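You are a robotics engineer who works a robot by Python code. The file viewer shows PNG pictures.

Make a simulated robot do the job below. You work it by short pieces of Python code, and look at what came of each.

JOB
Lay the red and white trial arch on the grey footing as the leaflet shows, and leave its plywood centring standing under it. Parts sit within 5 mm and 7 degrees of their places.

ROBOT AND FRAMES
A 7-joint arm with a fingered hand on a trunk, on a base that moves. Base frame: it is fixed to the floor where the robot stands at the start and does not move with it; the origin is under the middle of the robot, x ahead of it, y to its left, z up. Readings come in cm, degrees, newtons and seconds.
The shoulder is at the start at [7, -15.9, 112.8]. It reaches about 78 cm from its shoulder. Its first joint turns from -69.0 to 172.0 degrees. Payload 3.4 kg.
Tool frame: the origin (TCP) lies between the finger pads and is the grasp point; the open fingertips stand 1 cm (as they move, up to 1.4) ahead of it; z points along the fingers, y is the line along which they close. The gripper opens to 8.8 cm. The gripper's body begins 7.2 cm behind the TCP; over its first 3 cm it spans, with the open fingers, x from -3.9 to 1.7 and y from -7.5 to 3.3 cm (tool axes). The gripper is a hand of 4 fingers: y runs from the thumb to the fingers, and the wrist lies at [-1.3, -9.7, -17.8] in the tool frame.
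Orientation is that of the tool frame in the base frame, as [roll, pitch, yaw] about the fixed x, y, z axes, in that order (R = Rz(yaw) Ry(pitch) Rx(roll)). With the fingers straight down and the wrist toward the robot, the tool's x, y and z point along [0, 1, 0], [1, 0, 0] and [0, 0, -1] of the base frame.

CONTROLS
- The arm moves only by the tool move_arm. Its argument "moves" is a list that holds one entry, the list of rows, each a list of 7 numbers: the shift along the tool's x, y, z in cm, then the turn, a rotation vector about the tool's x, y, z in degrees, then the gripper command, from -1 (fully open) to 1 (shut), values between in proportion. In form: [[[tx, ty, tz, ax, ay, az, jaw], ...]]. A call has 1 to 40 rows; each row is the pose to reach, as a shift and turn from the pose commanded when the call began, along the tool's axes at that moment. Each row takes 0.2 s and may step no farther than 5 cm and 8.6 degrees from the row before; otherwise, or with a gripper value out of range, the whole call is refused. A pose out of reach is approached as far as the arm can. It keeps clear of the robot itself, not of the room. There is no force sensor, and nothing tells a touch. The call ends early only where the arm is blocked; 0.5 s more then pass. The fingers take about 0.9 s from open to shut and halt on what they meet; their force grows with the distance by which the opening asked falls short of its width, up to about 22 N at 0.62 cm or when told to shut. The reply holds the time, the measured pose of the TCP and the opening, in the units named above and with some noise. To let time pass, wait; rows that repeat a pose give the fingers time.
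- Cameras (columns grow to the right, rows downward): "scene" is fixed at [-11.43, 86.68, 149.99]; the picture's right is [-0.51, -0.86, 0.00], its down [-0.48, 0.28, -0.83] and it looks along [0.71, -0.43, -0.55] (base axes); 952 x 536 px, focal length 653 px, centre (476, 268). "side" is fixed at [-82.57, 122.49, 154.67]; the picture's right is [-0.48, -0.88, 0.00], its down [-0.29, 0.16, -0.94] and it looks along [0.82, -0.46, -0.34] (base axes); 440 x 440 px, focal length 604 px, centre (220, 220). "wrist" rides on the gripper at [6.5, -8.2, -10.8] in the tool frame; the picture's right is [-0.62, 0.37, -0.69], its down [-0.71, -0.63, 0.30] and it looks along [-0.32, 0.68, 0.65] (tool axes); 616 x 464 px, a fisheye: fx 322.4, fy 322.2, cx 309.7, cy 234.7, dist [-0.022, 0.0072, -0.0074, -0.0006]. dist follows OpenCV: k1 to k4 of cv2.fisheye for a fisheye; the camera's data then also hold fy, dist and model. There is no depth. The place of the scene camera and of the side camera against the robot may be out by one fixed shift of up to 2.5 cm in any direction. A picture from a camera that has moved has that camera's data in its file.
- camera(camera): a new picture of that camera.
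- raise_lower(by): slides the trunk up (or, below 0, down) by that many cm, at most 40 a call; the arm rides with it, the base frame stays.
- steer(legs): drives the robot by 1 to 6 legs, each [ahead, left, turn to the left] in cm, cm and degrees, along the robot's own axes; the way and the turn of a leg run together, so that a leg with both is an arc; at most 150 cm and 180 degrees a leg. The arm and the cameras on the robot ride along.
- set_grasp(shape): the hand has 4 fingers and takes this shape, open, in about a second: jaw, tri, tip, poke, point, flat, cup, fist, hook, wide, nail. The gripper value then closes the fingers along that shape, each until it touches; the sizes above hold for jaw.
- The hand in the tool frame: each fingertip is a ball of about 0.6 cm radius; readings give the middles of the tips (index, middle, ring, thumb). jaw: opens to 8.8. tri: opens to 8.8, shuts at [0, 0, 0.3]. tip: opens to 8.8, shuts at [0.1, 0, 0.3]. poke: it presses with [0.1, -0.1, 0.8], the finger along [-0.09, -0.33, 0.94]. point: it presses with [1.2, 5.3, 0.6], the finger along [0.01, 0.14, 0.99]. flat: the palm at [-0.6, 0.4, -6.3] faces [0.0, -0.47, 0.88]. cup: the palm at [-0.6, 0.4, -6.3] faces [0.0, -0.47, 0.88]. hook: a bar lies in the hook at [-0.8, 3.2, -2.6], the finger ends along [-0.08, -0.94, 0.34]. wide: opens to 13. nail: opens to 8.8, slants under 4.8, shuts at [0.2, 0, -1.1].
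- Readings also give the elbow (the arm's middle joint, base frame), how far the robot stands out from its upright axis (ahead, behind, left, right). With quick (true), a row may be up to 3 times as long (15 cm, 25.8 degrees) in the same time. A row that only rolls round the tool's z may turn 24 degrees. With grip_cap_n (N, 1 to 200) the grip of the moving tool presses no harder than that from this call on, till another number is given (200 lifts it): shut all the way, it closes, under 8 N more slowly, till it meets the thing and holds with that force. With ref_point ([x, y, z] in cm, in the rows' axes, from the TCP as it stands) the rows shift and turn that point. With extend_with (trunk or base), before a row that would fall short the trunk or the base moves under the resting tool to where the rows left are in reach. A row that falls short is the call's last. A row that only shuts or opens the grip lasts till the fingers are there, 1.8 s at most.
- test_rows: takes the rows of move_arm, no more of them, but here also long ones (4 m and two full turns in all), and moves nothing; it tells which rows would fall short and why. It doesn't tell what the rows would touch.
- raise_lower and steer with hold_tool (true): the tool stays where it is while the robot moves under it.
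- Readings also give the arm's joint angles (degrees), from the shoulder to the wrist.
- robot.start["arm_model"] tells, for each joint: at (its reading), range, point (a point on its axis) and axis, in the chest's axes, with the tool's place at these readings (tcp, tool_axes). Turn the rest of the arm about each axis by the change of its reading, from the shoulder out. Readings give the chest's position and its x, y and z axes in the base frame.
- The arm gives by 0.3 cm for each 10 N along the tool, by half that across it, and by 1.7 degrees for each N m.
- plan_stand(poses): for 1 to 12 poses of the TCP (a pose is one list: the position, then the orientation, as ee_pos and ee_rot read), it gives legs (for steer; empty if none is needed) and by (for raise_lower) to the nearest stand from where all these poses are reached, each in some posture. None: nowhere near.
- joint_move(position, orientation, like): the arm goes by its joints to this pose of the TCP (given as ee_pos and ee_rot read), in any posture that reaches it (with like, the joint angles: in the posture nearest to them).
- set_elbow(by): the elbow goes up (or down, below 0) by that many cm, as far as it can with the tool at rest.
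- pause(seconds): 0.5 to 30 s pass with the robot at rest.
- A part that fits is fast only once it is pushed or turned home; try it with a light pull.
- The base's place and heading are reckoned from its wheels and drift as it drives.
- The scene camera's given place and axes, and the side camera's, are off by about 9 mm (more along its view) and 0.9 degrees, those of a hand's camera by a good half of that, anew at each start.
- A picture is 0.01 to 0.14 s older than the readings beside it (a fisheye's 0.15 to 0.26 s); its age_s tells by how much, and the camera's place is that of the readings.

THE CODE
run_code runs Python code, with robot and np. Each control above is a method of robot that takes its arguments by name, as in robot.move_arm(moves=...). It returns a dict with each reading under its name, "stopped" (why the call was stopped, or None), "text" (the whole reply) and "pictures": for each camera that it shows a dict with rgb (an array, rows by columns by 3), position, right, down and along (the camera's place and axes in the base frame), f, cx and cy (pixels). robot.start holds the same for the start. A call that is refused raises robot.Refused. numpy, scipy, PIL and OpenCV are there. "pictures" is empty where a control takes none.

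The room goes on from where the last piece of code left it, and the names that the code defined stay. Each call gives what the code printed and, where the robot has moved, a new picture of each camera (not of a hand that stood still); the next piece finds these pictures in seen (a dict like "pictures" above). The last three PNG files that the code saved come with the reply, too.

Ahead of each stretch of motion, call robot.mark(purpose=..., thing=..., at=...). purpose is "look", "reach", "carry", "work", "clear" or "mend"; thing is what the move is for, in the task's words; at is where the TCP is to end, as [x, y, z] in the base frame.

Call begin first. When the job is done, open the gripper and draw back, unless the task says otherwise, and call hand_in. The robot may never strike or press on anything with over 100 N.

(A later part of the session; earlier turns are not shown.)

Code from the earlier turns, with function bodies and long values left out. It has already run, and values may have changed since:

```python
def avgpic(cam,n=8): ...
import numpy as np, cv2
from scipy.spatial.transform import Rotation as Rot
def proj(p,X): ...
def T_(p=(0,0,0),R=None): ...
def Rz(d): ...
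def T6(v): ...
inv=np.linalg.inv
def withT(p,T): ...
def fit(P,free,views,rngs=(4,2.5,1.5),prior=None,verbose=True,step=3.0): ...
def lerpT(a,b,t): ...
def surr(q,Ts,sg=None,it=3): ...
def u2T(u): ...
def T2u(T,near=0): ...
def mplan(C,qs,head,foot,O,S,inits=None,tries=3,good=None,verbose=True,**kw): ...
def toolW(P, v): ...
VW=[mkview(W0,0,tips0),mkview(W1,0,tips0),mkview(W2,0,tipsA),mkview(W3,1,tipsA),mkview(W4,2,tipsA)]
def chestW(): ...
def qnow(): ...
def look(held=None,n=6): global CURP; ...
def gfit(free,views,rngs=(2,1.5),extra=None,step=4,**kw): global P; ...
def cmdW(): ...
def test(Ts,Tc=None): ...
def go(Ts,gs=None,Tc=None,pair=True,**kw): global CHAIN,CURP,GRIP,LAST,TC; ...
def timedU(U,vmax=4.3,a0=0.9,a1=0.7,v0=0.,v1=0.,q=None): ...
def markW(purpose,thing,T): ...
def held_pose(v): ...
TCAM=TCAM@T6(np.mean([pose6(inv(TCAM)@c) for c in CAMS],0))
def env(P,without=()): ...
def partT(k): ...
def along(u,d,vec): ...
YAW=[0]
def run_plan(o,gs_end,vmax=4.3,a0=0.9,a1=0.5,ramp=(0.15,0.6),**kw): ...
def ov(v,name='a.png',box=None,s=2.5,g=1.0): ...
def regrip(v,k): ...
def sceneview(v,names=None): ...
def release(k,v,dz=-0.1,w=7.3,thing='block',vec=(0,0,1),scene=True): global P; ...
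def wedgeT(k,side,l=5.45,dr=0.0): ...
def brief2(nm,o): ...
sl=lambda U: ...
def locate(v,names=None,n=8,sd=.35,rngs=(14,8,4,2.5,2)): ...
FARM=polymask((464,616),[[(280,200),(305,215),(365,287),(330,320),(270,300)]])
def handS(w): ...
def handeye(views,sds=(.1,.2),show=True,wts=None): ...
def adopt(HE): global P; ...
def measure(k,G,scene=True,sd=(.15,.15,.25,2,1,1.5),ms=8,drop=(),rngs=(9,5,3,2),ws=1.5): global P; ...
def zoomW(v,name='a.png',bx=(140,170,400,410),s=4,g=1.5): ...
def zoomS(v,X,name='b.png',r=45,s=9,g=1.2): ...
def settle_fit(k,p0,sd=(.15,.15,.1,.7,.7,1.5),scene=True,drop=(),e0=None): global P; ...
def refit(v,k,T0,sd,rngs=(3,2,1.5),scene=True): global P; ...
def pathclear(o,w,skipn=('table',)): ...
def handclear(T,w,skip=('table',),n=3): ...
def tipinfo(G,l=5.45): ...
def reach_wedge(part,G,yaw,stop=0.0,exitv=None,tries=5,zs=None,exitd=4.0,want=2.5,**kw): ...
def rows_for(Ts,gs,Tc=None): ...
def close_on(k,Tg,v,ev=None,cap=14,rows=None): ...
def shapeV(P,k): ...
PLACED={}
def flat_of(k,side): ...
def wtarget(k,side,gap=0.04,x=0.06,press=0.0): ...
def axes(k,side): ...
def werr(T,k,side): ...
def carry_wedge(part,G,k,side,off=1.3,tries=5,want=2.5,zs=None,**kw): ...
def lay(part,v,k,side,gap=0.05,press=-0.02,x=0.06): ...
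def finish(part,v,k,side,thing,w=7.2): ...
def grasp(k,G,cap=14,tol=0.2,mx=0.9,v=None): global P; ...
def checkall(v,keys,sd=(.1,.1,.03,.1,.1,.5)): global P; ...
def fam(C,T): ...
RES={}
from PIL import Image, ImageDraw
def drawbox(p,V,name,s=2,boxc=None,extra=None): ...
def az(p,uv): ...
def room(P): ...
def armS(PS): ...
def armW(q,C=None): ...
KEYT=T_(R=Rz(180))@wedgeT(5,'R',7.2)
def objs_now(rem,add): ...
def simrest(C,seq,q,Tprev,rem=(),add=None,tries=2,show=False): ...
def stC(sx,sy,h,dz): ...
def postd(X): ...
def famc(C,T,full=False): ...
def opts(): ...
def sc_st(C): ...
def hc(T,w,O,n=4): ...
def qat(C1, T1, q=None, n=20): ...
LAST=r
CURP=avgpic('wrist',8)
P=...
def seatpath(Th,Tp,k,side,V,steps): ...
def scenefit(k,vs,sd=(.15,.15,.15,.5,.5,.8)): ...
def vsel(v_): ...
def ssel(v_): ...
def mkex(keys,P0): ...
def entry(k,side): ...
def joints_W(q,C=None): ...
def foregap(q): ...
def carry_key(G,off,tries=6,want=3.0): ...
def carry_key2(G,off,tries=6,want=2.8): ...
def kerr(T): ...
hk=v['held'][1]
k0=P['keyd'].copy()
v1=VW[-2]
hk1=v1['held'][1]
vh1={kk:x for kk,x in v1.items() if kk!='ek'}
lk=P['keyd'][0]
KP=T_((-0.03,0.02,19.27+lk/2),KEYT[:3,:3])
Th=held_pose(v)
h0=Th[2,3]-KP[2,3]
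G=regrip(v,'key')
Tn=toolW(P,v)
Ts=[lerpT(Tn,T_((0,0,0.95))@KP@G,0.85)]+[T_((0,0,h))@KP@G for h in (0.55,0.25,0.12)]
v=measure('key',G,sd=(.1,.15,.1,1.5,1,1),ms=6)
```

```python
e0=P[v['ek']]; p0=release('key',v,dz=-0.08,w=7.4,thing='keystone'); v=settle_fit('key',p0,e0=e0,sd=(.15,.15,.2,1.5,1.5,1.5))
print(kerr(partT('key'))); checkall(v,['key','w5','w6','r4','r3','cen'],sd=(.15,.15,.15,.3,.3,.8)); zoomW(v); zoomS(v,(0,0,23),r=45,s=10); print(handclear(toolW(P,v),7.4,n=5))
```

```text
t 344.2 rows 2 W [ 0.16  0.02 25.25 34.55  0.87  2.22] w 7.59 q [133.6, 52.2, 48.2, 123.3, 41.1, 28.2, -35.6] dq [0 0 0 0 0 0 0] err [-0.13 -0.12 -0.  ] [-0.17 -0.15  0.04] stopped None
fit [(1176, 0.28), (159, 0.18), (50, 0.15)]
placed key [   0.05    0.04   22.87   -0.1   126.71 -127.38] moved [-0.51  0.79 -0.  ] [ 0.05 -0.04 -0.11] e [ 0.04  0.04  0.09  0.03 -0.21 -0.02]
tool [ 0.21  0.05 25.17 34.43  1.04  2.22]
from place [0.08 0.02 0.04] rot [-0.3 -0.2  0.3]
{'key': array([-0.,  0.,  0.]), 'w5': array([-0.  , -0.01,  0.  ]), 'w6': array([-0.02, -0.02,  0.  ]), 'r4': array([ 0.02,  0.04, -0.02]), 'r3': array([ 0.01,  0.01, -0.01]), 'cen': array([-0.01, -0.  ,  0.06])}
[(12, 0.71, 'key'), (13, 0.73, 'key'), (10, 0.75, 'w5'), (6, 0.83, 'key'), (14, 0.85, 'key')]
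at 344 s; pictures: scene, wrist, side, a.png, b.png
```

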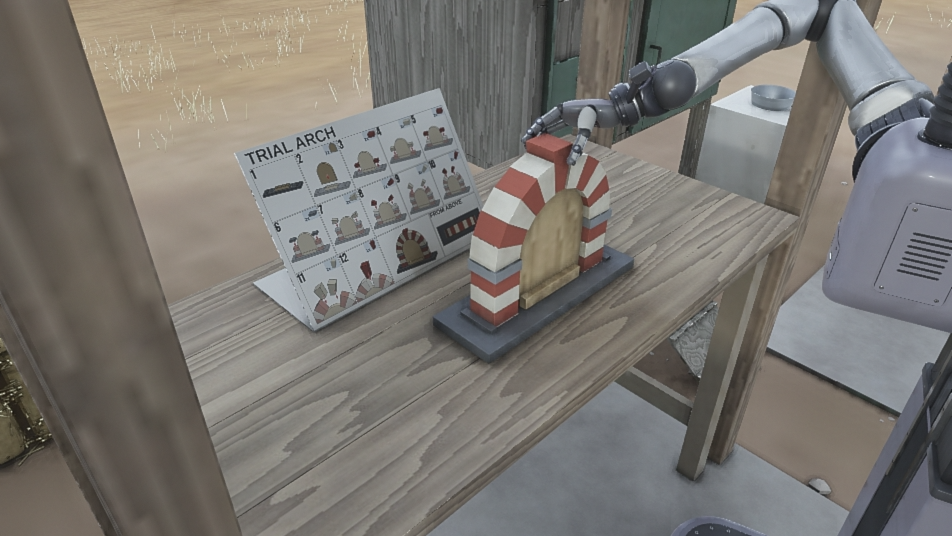

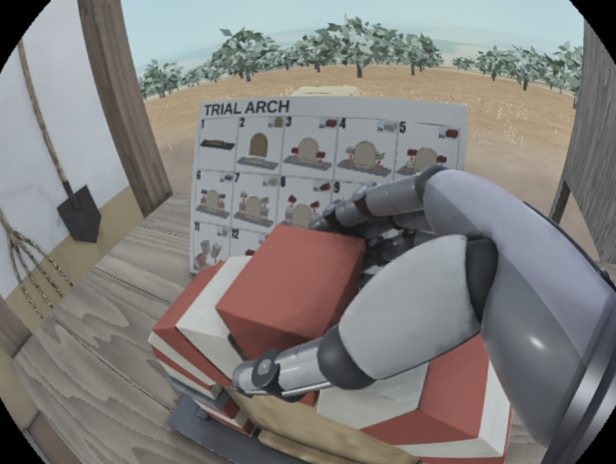

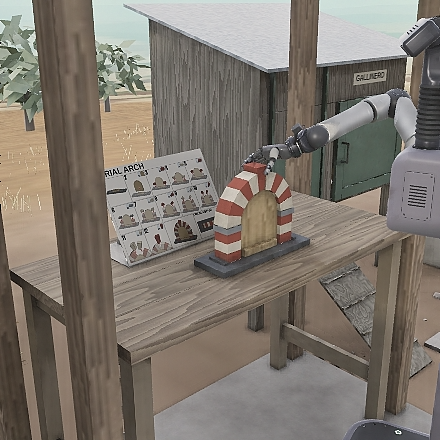

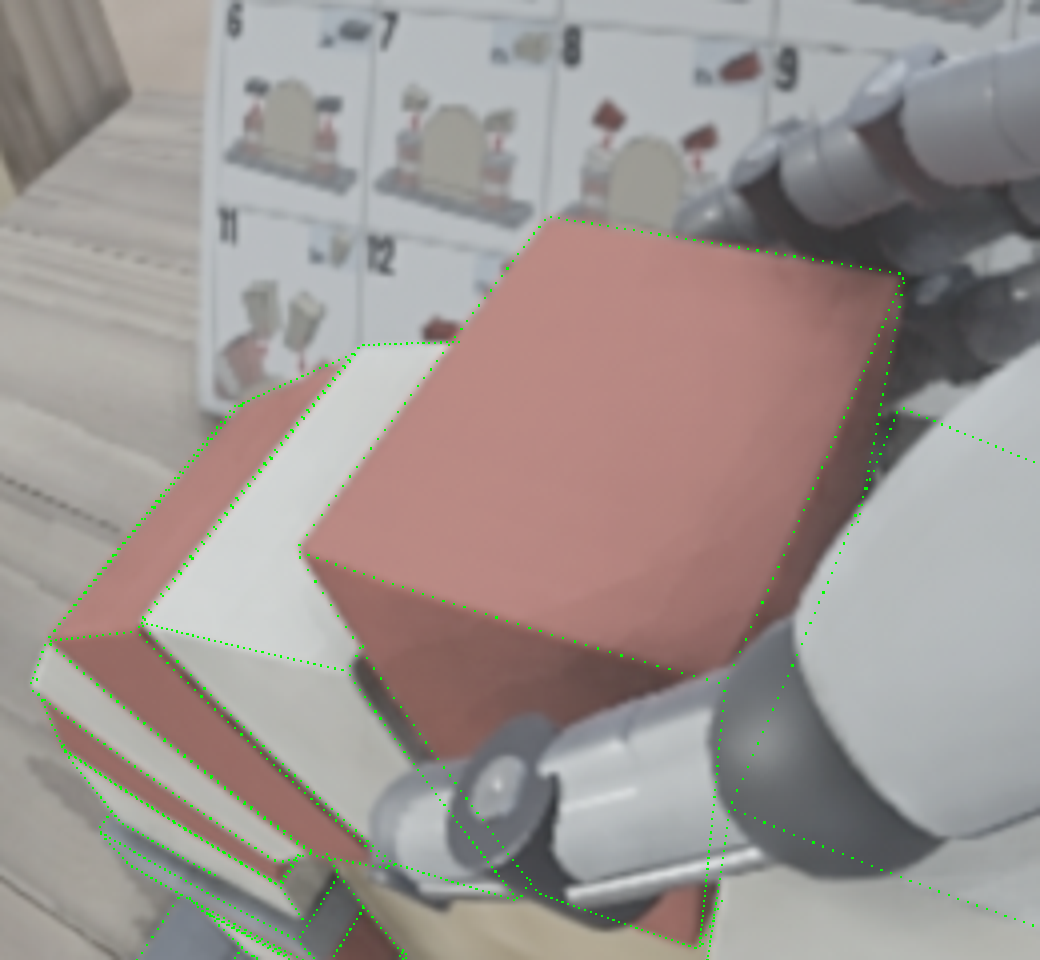

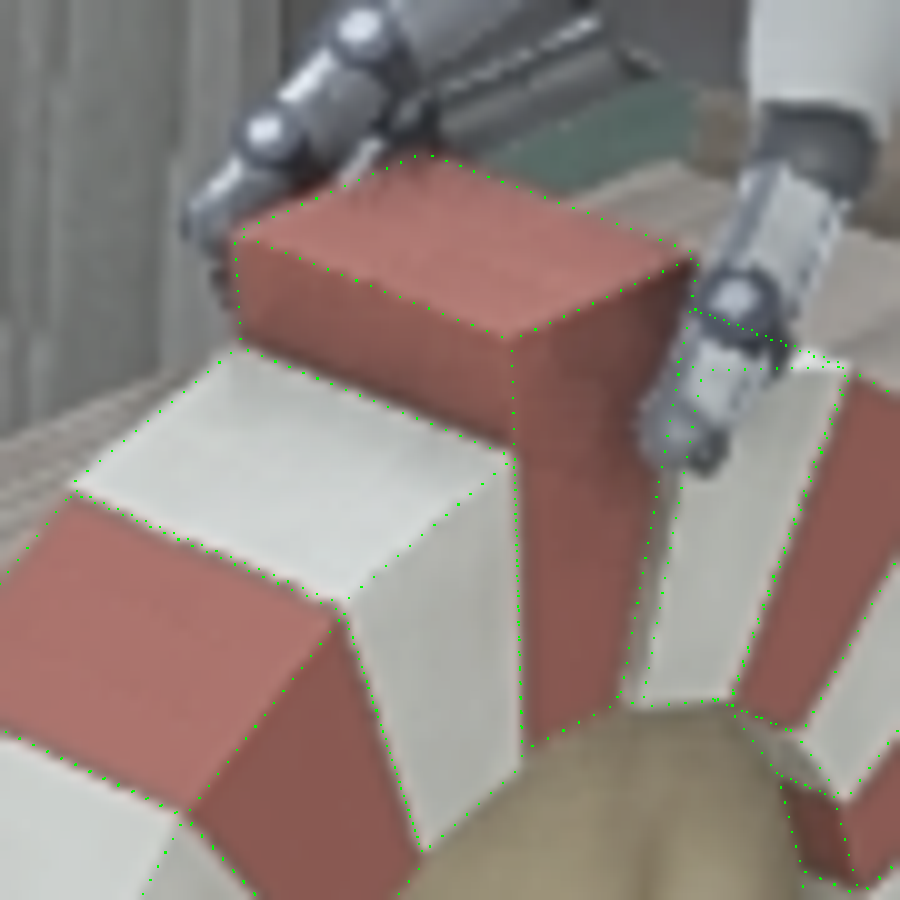

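```python
a=T2u(cmdW(),2); YAW[0]=a[4]; exv=(0,-0.25,1); head=[a,along(a,2.6,exv),along(a,5.8,exv)]
best_=None
for end in ([-8,-9,37,70,0,0],[-9,-6,37,75,0,0],[-7,-12,36,70,10,0]):
    b=np.array(end,float); o_=mplan(chestW(),qnow(),head,[along(b,2,(1,0.8,-0.4)),b],env(P),handS(8.8),inits=[[head[-1]+(b-head[-1])*0.5+[1,0,2,0,0,0]]],tries=1,gens=14,want=3.0,skip=(3,0),verbose=False); brief2(str(end[:3]),o_)
    Tq=u2T(b); pW=withT(CURP,Tq@TCAM@T6(P['mount'])); print(np.int32(proj(pW,np.array([[-2.75,14,0],[-2.75,-14,0],[0,0,26.5],[-2.75,0,10],[-2.75,13,15],[-2.75,-13,15.]]))).tolist(),test(timedU(o_['curve'],q=qnow())))
    RES[tuple(end)]=o_
```

```text
[-8, -9, 37] cost-L   53 L  35 col 0.0 arm 6.0 body 12.7 margin 13 maxdq 9 [154  53  66 119 102  75 -91] yaw 0
[[96, 270], [240, 375], [197, 207], [165, 301], [87, 219], [266, 351]] every row is in reach
[-9, -6, 37] cost-L   48 L  36 col 0.0 arm 6.0 body 11.9 margin 13 maxdq 9 [154  43  66 116 104  76 -89] yaw 0
[[98, 259], [241, 370], [225, 210], [175, 296], [98, 211], [276, 350]] every row is in reach
[-7, -12, 36] cost-L   54 L  36 col 0.0 arm 6.0 body 14.0 margin 12 maxdq 10 [ 154   62   63  120  103   71 -107] yaw 10
[[101, 246], [224, 374], [191, 183], [157, 282], [96, 190], [246, 347]] every row is in reach
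at 344 s; pictures: scene, wrist, side
```

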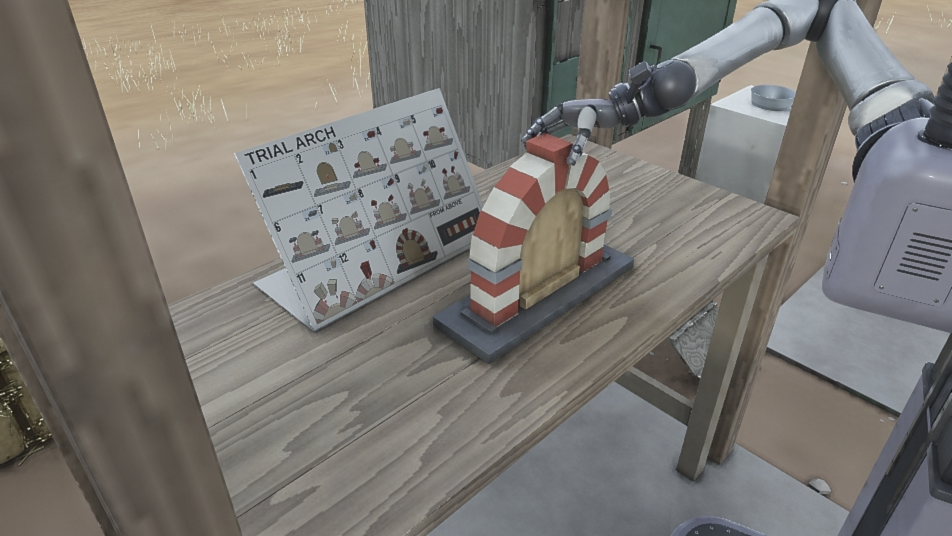

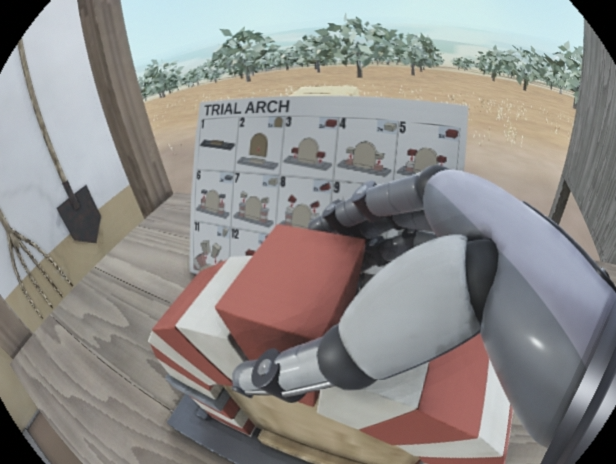

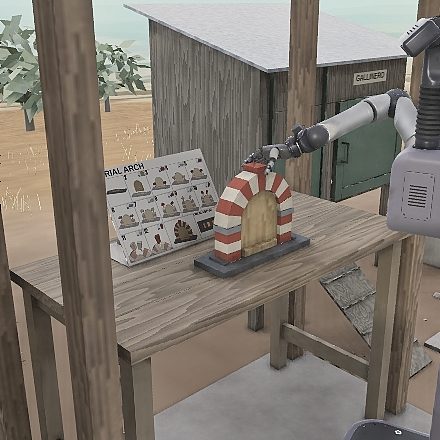

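```python
o=RES[(-8,-9,37,70,0,0)]; pc=pathclear(o,7.6); print([c[0] for c in pc]); assert min(c[0] for c in pc[1:])>=0.6
markW('clear','keystone',u2T(o['curve'][-1])); run_plan(o,-1.0,vmax=4.0,a0=0.7,ramp=(0.1,0.6))
v=look(n=10); print(locate(v)[:3],P[v['ek']]); v['vs']=sceneview(v)
ov(v,'a.png',box=(40,140,320,420),s=4,g=1.2); zoomS(v,(0,0,11),r=115,s=4)
```

```text
[0.8, 1.1, 1.9, 2.8, 3.8, 4.0, 4.0, 4.0, 4.0, 4.0, 4.0, 4.0, 4.0, 4.0]
t 347.8 rows 15 W [-8.04 -9.01 37.08 70.16  0.09  0.08] w 8.33 q [152.8, 53.6, 68.7, 120.1, 101.2, 76.9, -90.9] dq [0 0 0 0 0 0 0] err [ 0.01 -0.04 -0.08] [-0.04 -0.16 -0.11] stopped None
[763, 763, 763] [ 0.06  0.11  0.25  0.12 -0.24  0.01]
at 348 s; pictures: scene, wrist, side, a.png, b.png
```

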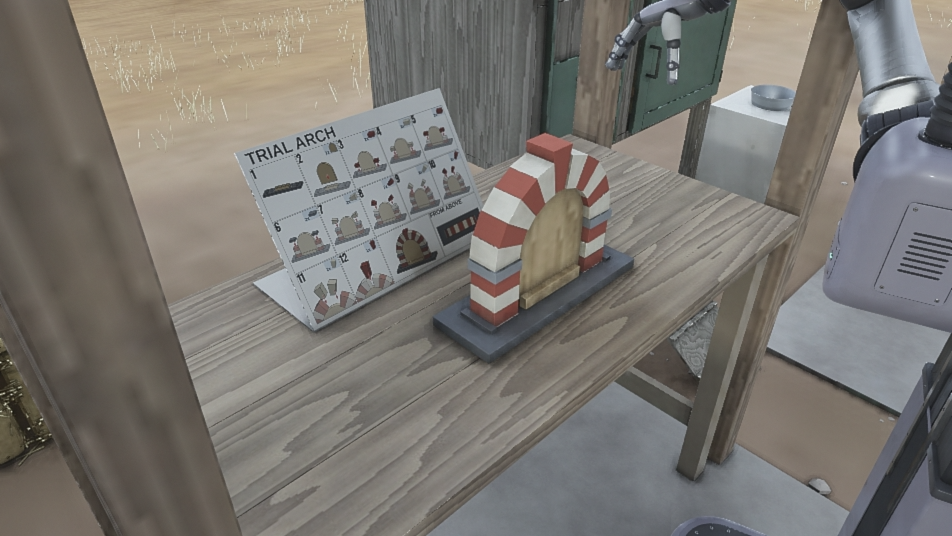

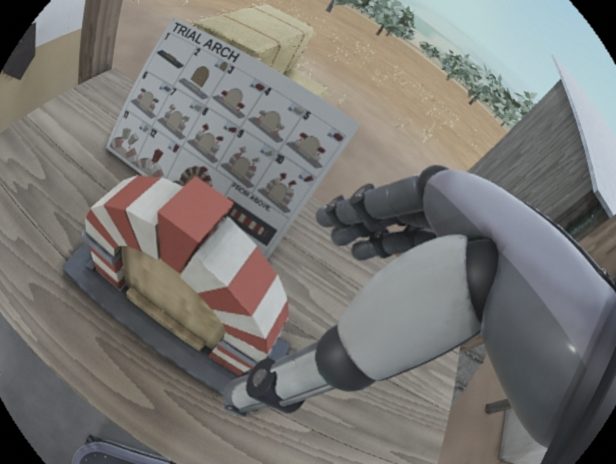

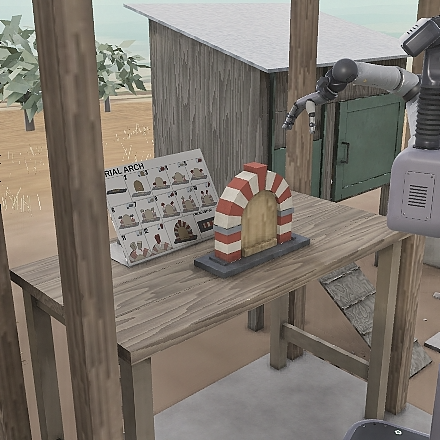

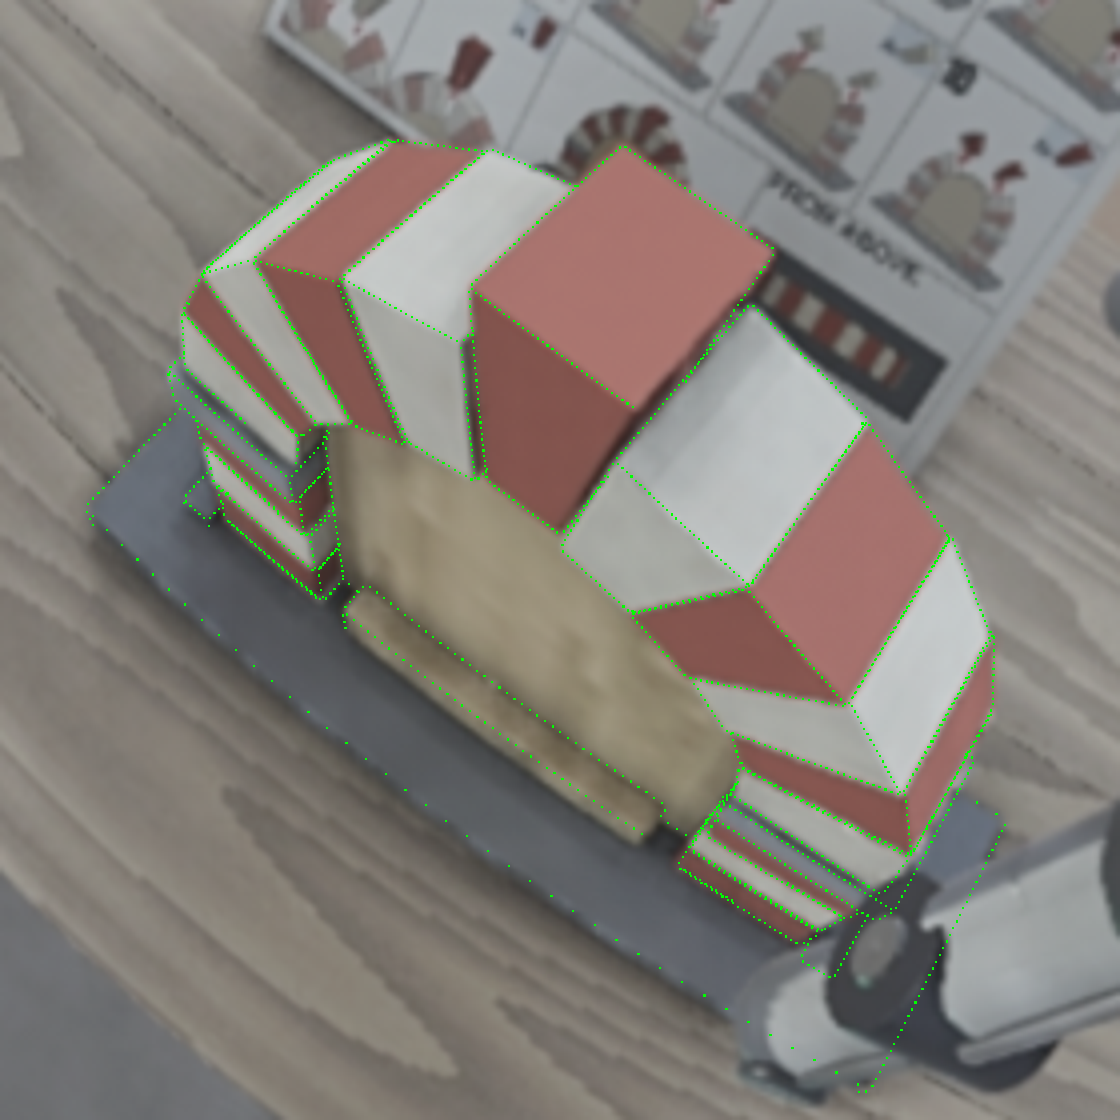

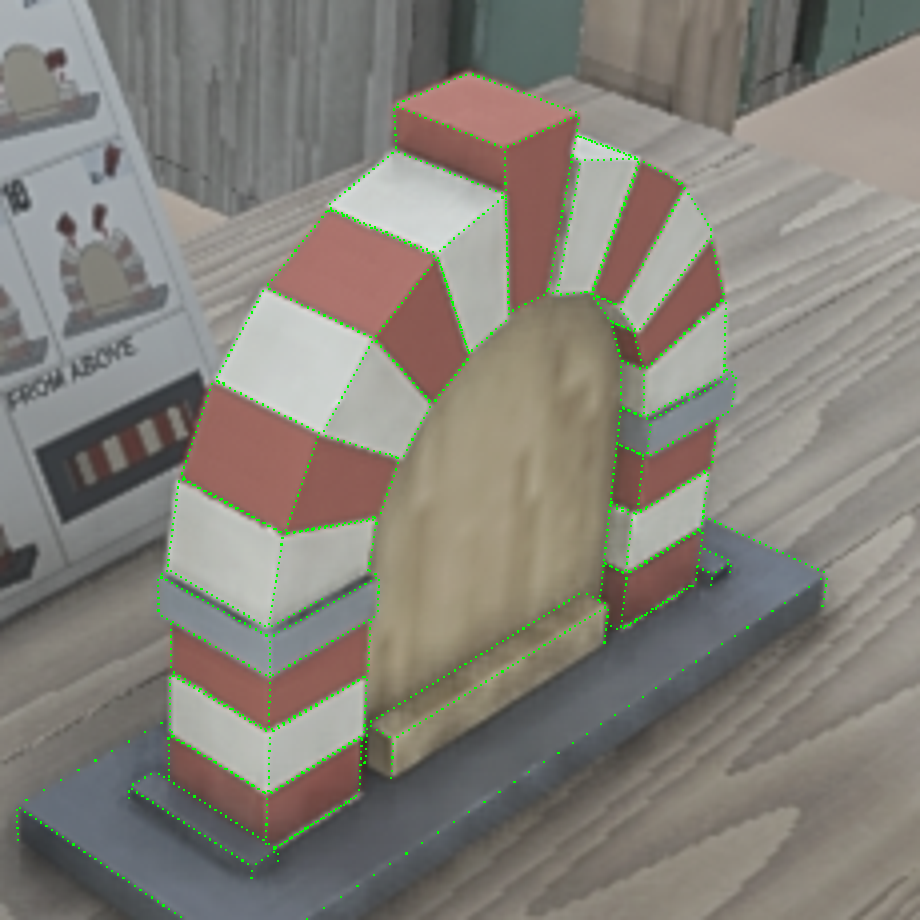

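```python
allp=['cen','p3','q1','p1','p4','q2','p2','g1','g2']+[PLACED[k,s] for k in range(5) for s in 'LR']+['key']
v['names']=[n for n in v['names'] if not n.startswith('sq')]
NOM={'cen':np.eye(4),'key':KP@T_((-0.03,0,0)),'g1':T_((0,-11.5,9.9)),'g2':T_((0,11.5,9.9))}
for i,(l_,r_) in enumerate((('p3','p4'),('q1','q2'),('p1','p2'))): NOM[l_]=T_((0,11.26,1.5+3*i)); NOM[r_]=T_((0,-11.26,1.5+3*i))
for (k,s),part in PLACED.items(): NOM[part]=wedgeT(k,s)
for k in allp:
    key=k+'@'; T0_=T6(P[key]); s_=np.array([.15,.15,.15,.5,.5,.8])
    ex=lambda Q:(lambda D:np.r_[D[:3,3],Rot.from_matrix(D[:3,:3]).as_rotvec(degrees=True)])(inv(T0_)@T6(Q[key]))*0.5/s_
    Q=fit(dict(P),[key],[{kk:x for kk,x in dict(v,names=[k]).items() if kk!='ek'},dict(v['vs'],names=[k])],rngs=(3,2),step=2,prior=ex,verbose=False); T=T6(Q[key])
    rv=Rot.from_matrix(T[:3,:3]@NOM[k][:3,:3].T).as_rotvec(degrees=True)
    if k[0] in 'pqg': rv=Rot.from_matrix(T[:3,:3]@Rz(-90*round(rv[2]/90))).as_rotvec(degrees=True)
    d=T[:3,3]-NOM[k][:3,3]; print('%-4s'%k,np.round(d,2),'%.1f mm'%(10*np.linalg.norm(d)),'%.1f deg'%np.linalg.norm(rv))
im=Image.fromarray(np.uint8(np.clip(avgpic('scene',12)['rgb']*1.35,0,255))).crop((225,80,495,340)).resize((1215,1170),Image.LANCZOS); im.save('a.png')
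p_=[x for x in VW if x['ek']=='e84'][0]['p']; Image.fromarray(np.uint8(np.clip([x for x in VW if x['ek']=='e79'][0]['p']['rgb']*1.6,0,255))).crop((230,150,330,235)).resize((1000,850),Image.LANCZOS).save('b.png')
```

```text
cen  [-0.   -0.05  0.05] 0.7 mm 0.2 deg
p3   [-0.    0.09  0.15] 1.7 mm 0.6 deg
q1   [-0.04  0.06  0.1 ] 1.3 mm 0.4 deg
p1   [-0.09  0.09  0.17] 2.1 mm 1.1 deg
p4   [ 0.02 -0.03  0.07] 0.8 mm 0.5 deg
q2   [0.05 0.03 0.05] 0.8 mm 0.2 deg
p2   [-0.04 -0.02  0.15] 1.5 mm 1.6 deg
g1   [-0.18  0.27  0.18] 3.7 mm 1.3 deg
g2   [-0.19  0.1   0.07] 2.3 mm 0.8 deg
w3   [0.03 0.23 0.03] 2.4 mm 1.0 deg
w2   [-0.1   0.06  0.09] 1.5 mm 1.5 deg
r2   [ 0.02  0.08 -0.05] 1.0 mm 0.4 deg
r1   [0.02 0.02 0.04] 0.5 mm 0.8 deg
w4   [-0.14  0.09 -0.08] 1.8 mm 0.5 deg
w1   [-0.15 -0.02 -0.03] 1.5 mm 0.4 deg
r4   [-0.16  0.09 -0.11] 2.1 mm 0.5 deg
r3   [-0.24 -0.03  0.02] 2.4 mm 0.6 deg
w6   [-0.14  0.15 -0.01] 2.0 mm 0.2 deg
w5   [-0.21 -0.13  0.04] 2.5 mm 0.9 deg
key  [0.03 0.06 0.09] 1.1 mm 0.6 deg
at 348 s; pictures: a.png, b.png
```

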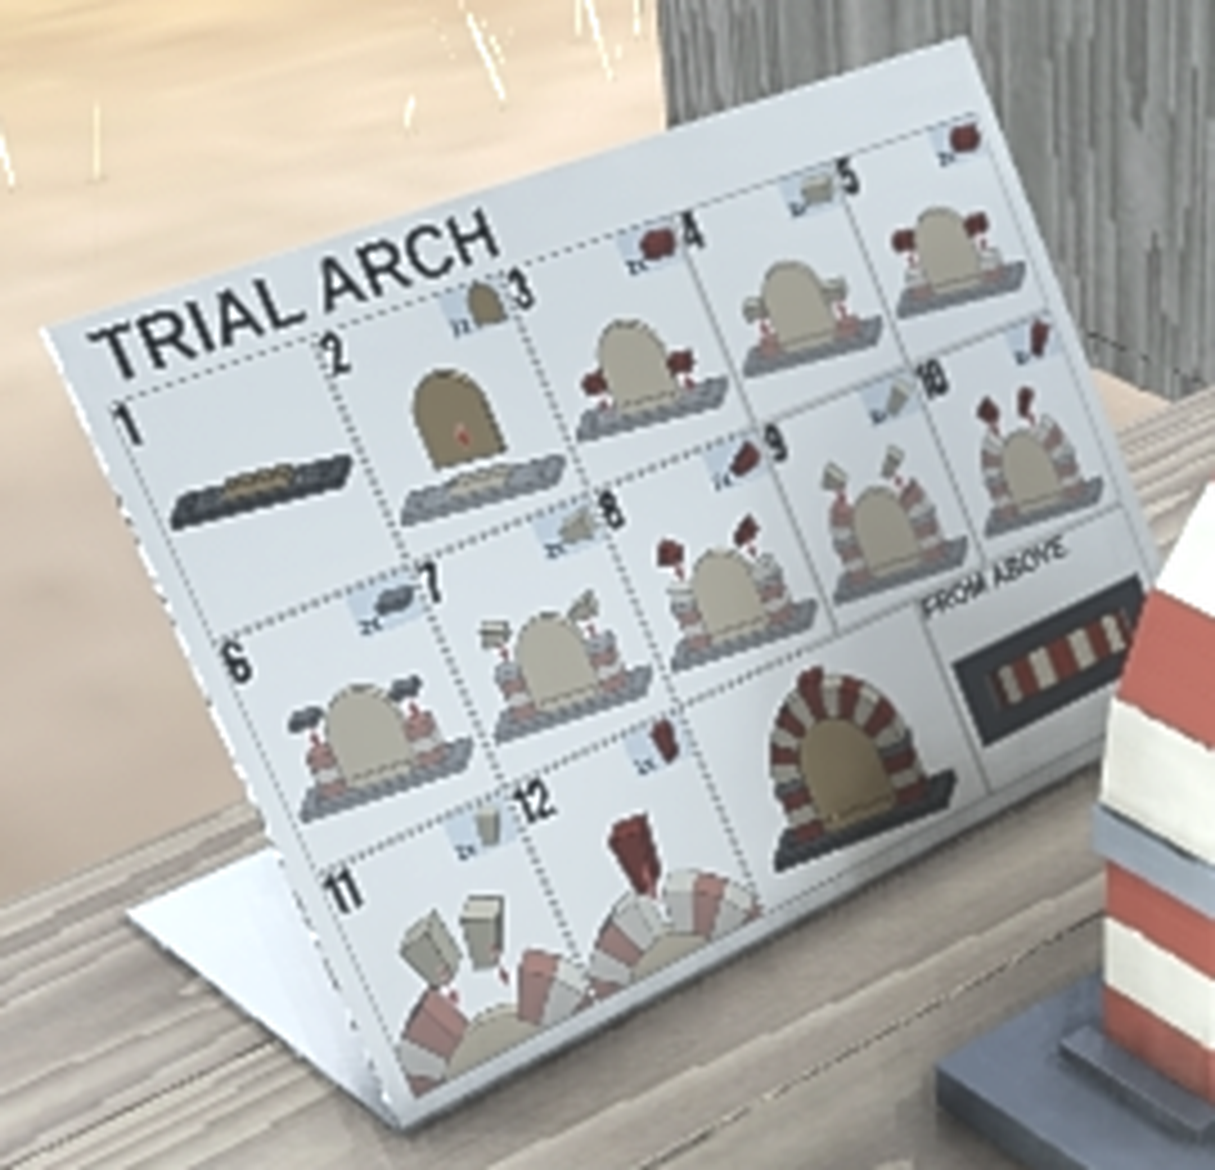

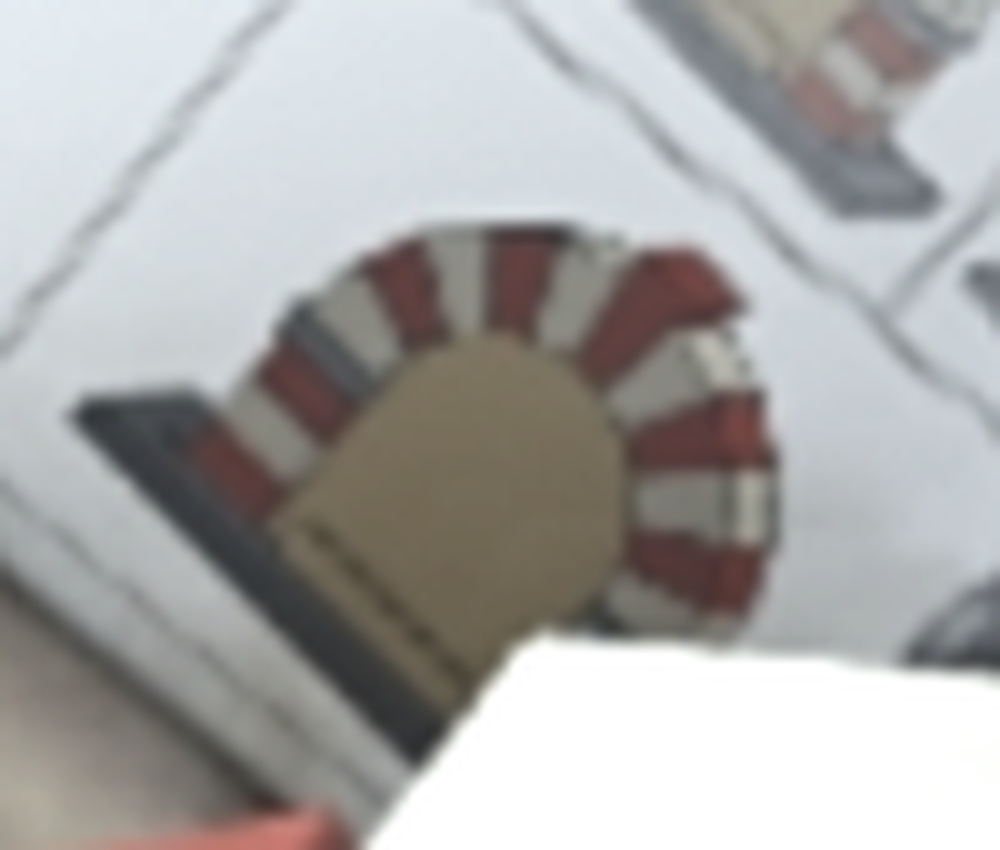

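Request:
hand_in()

```text
Handed in.
```

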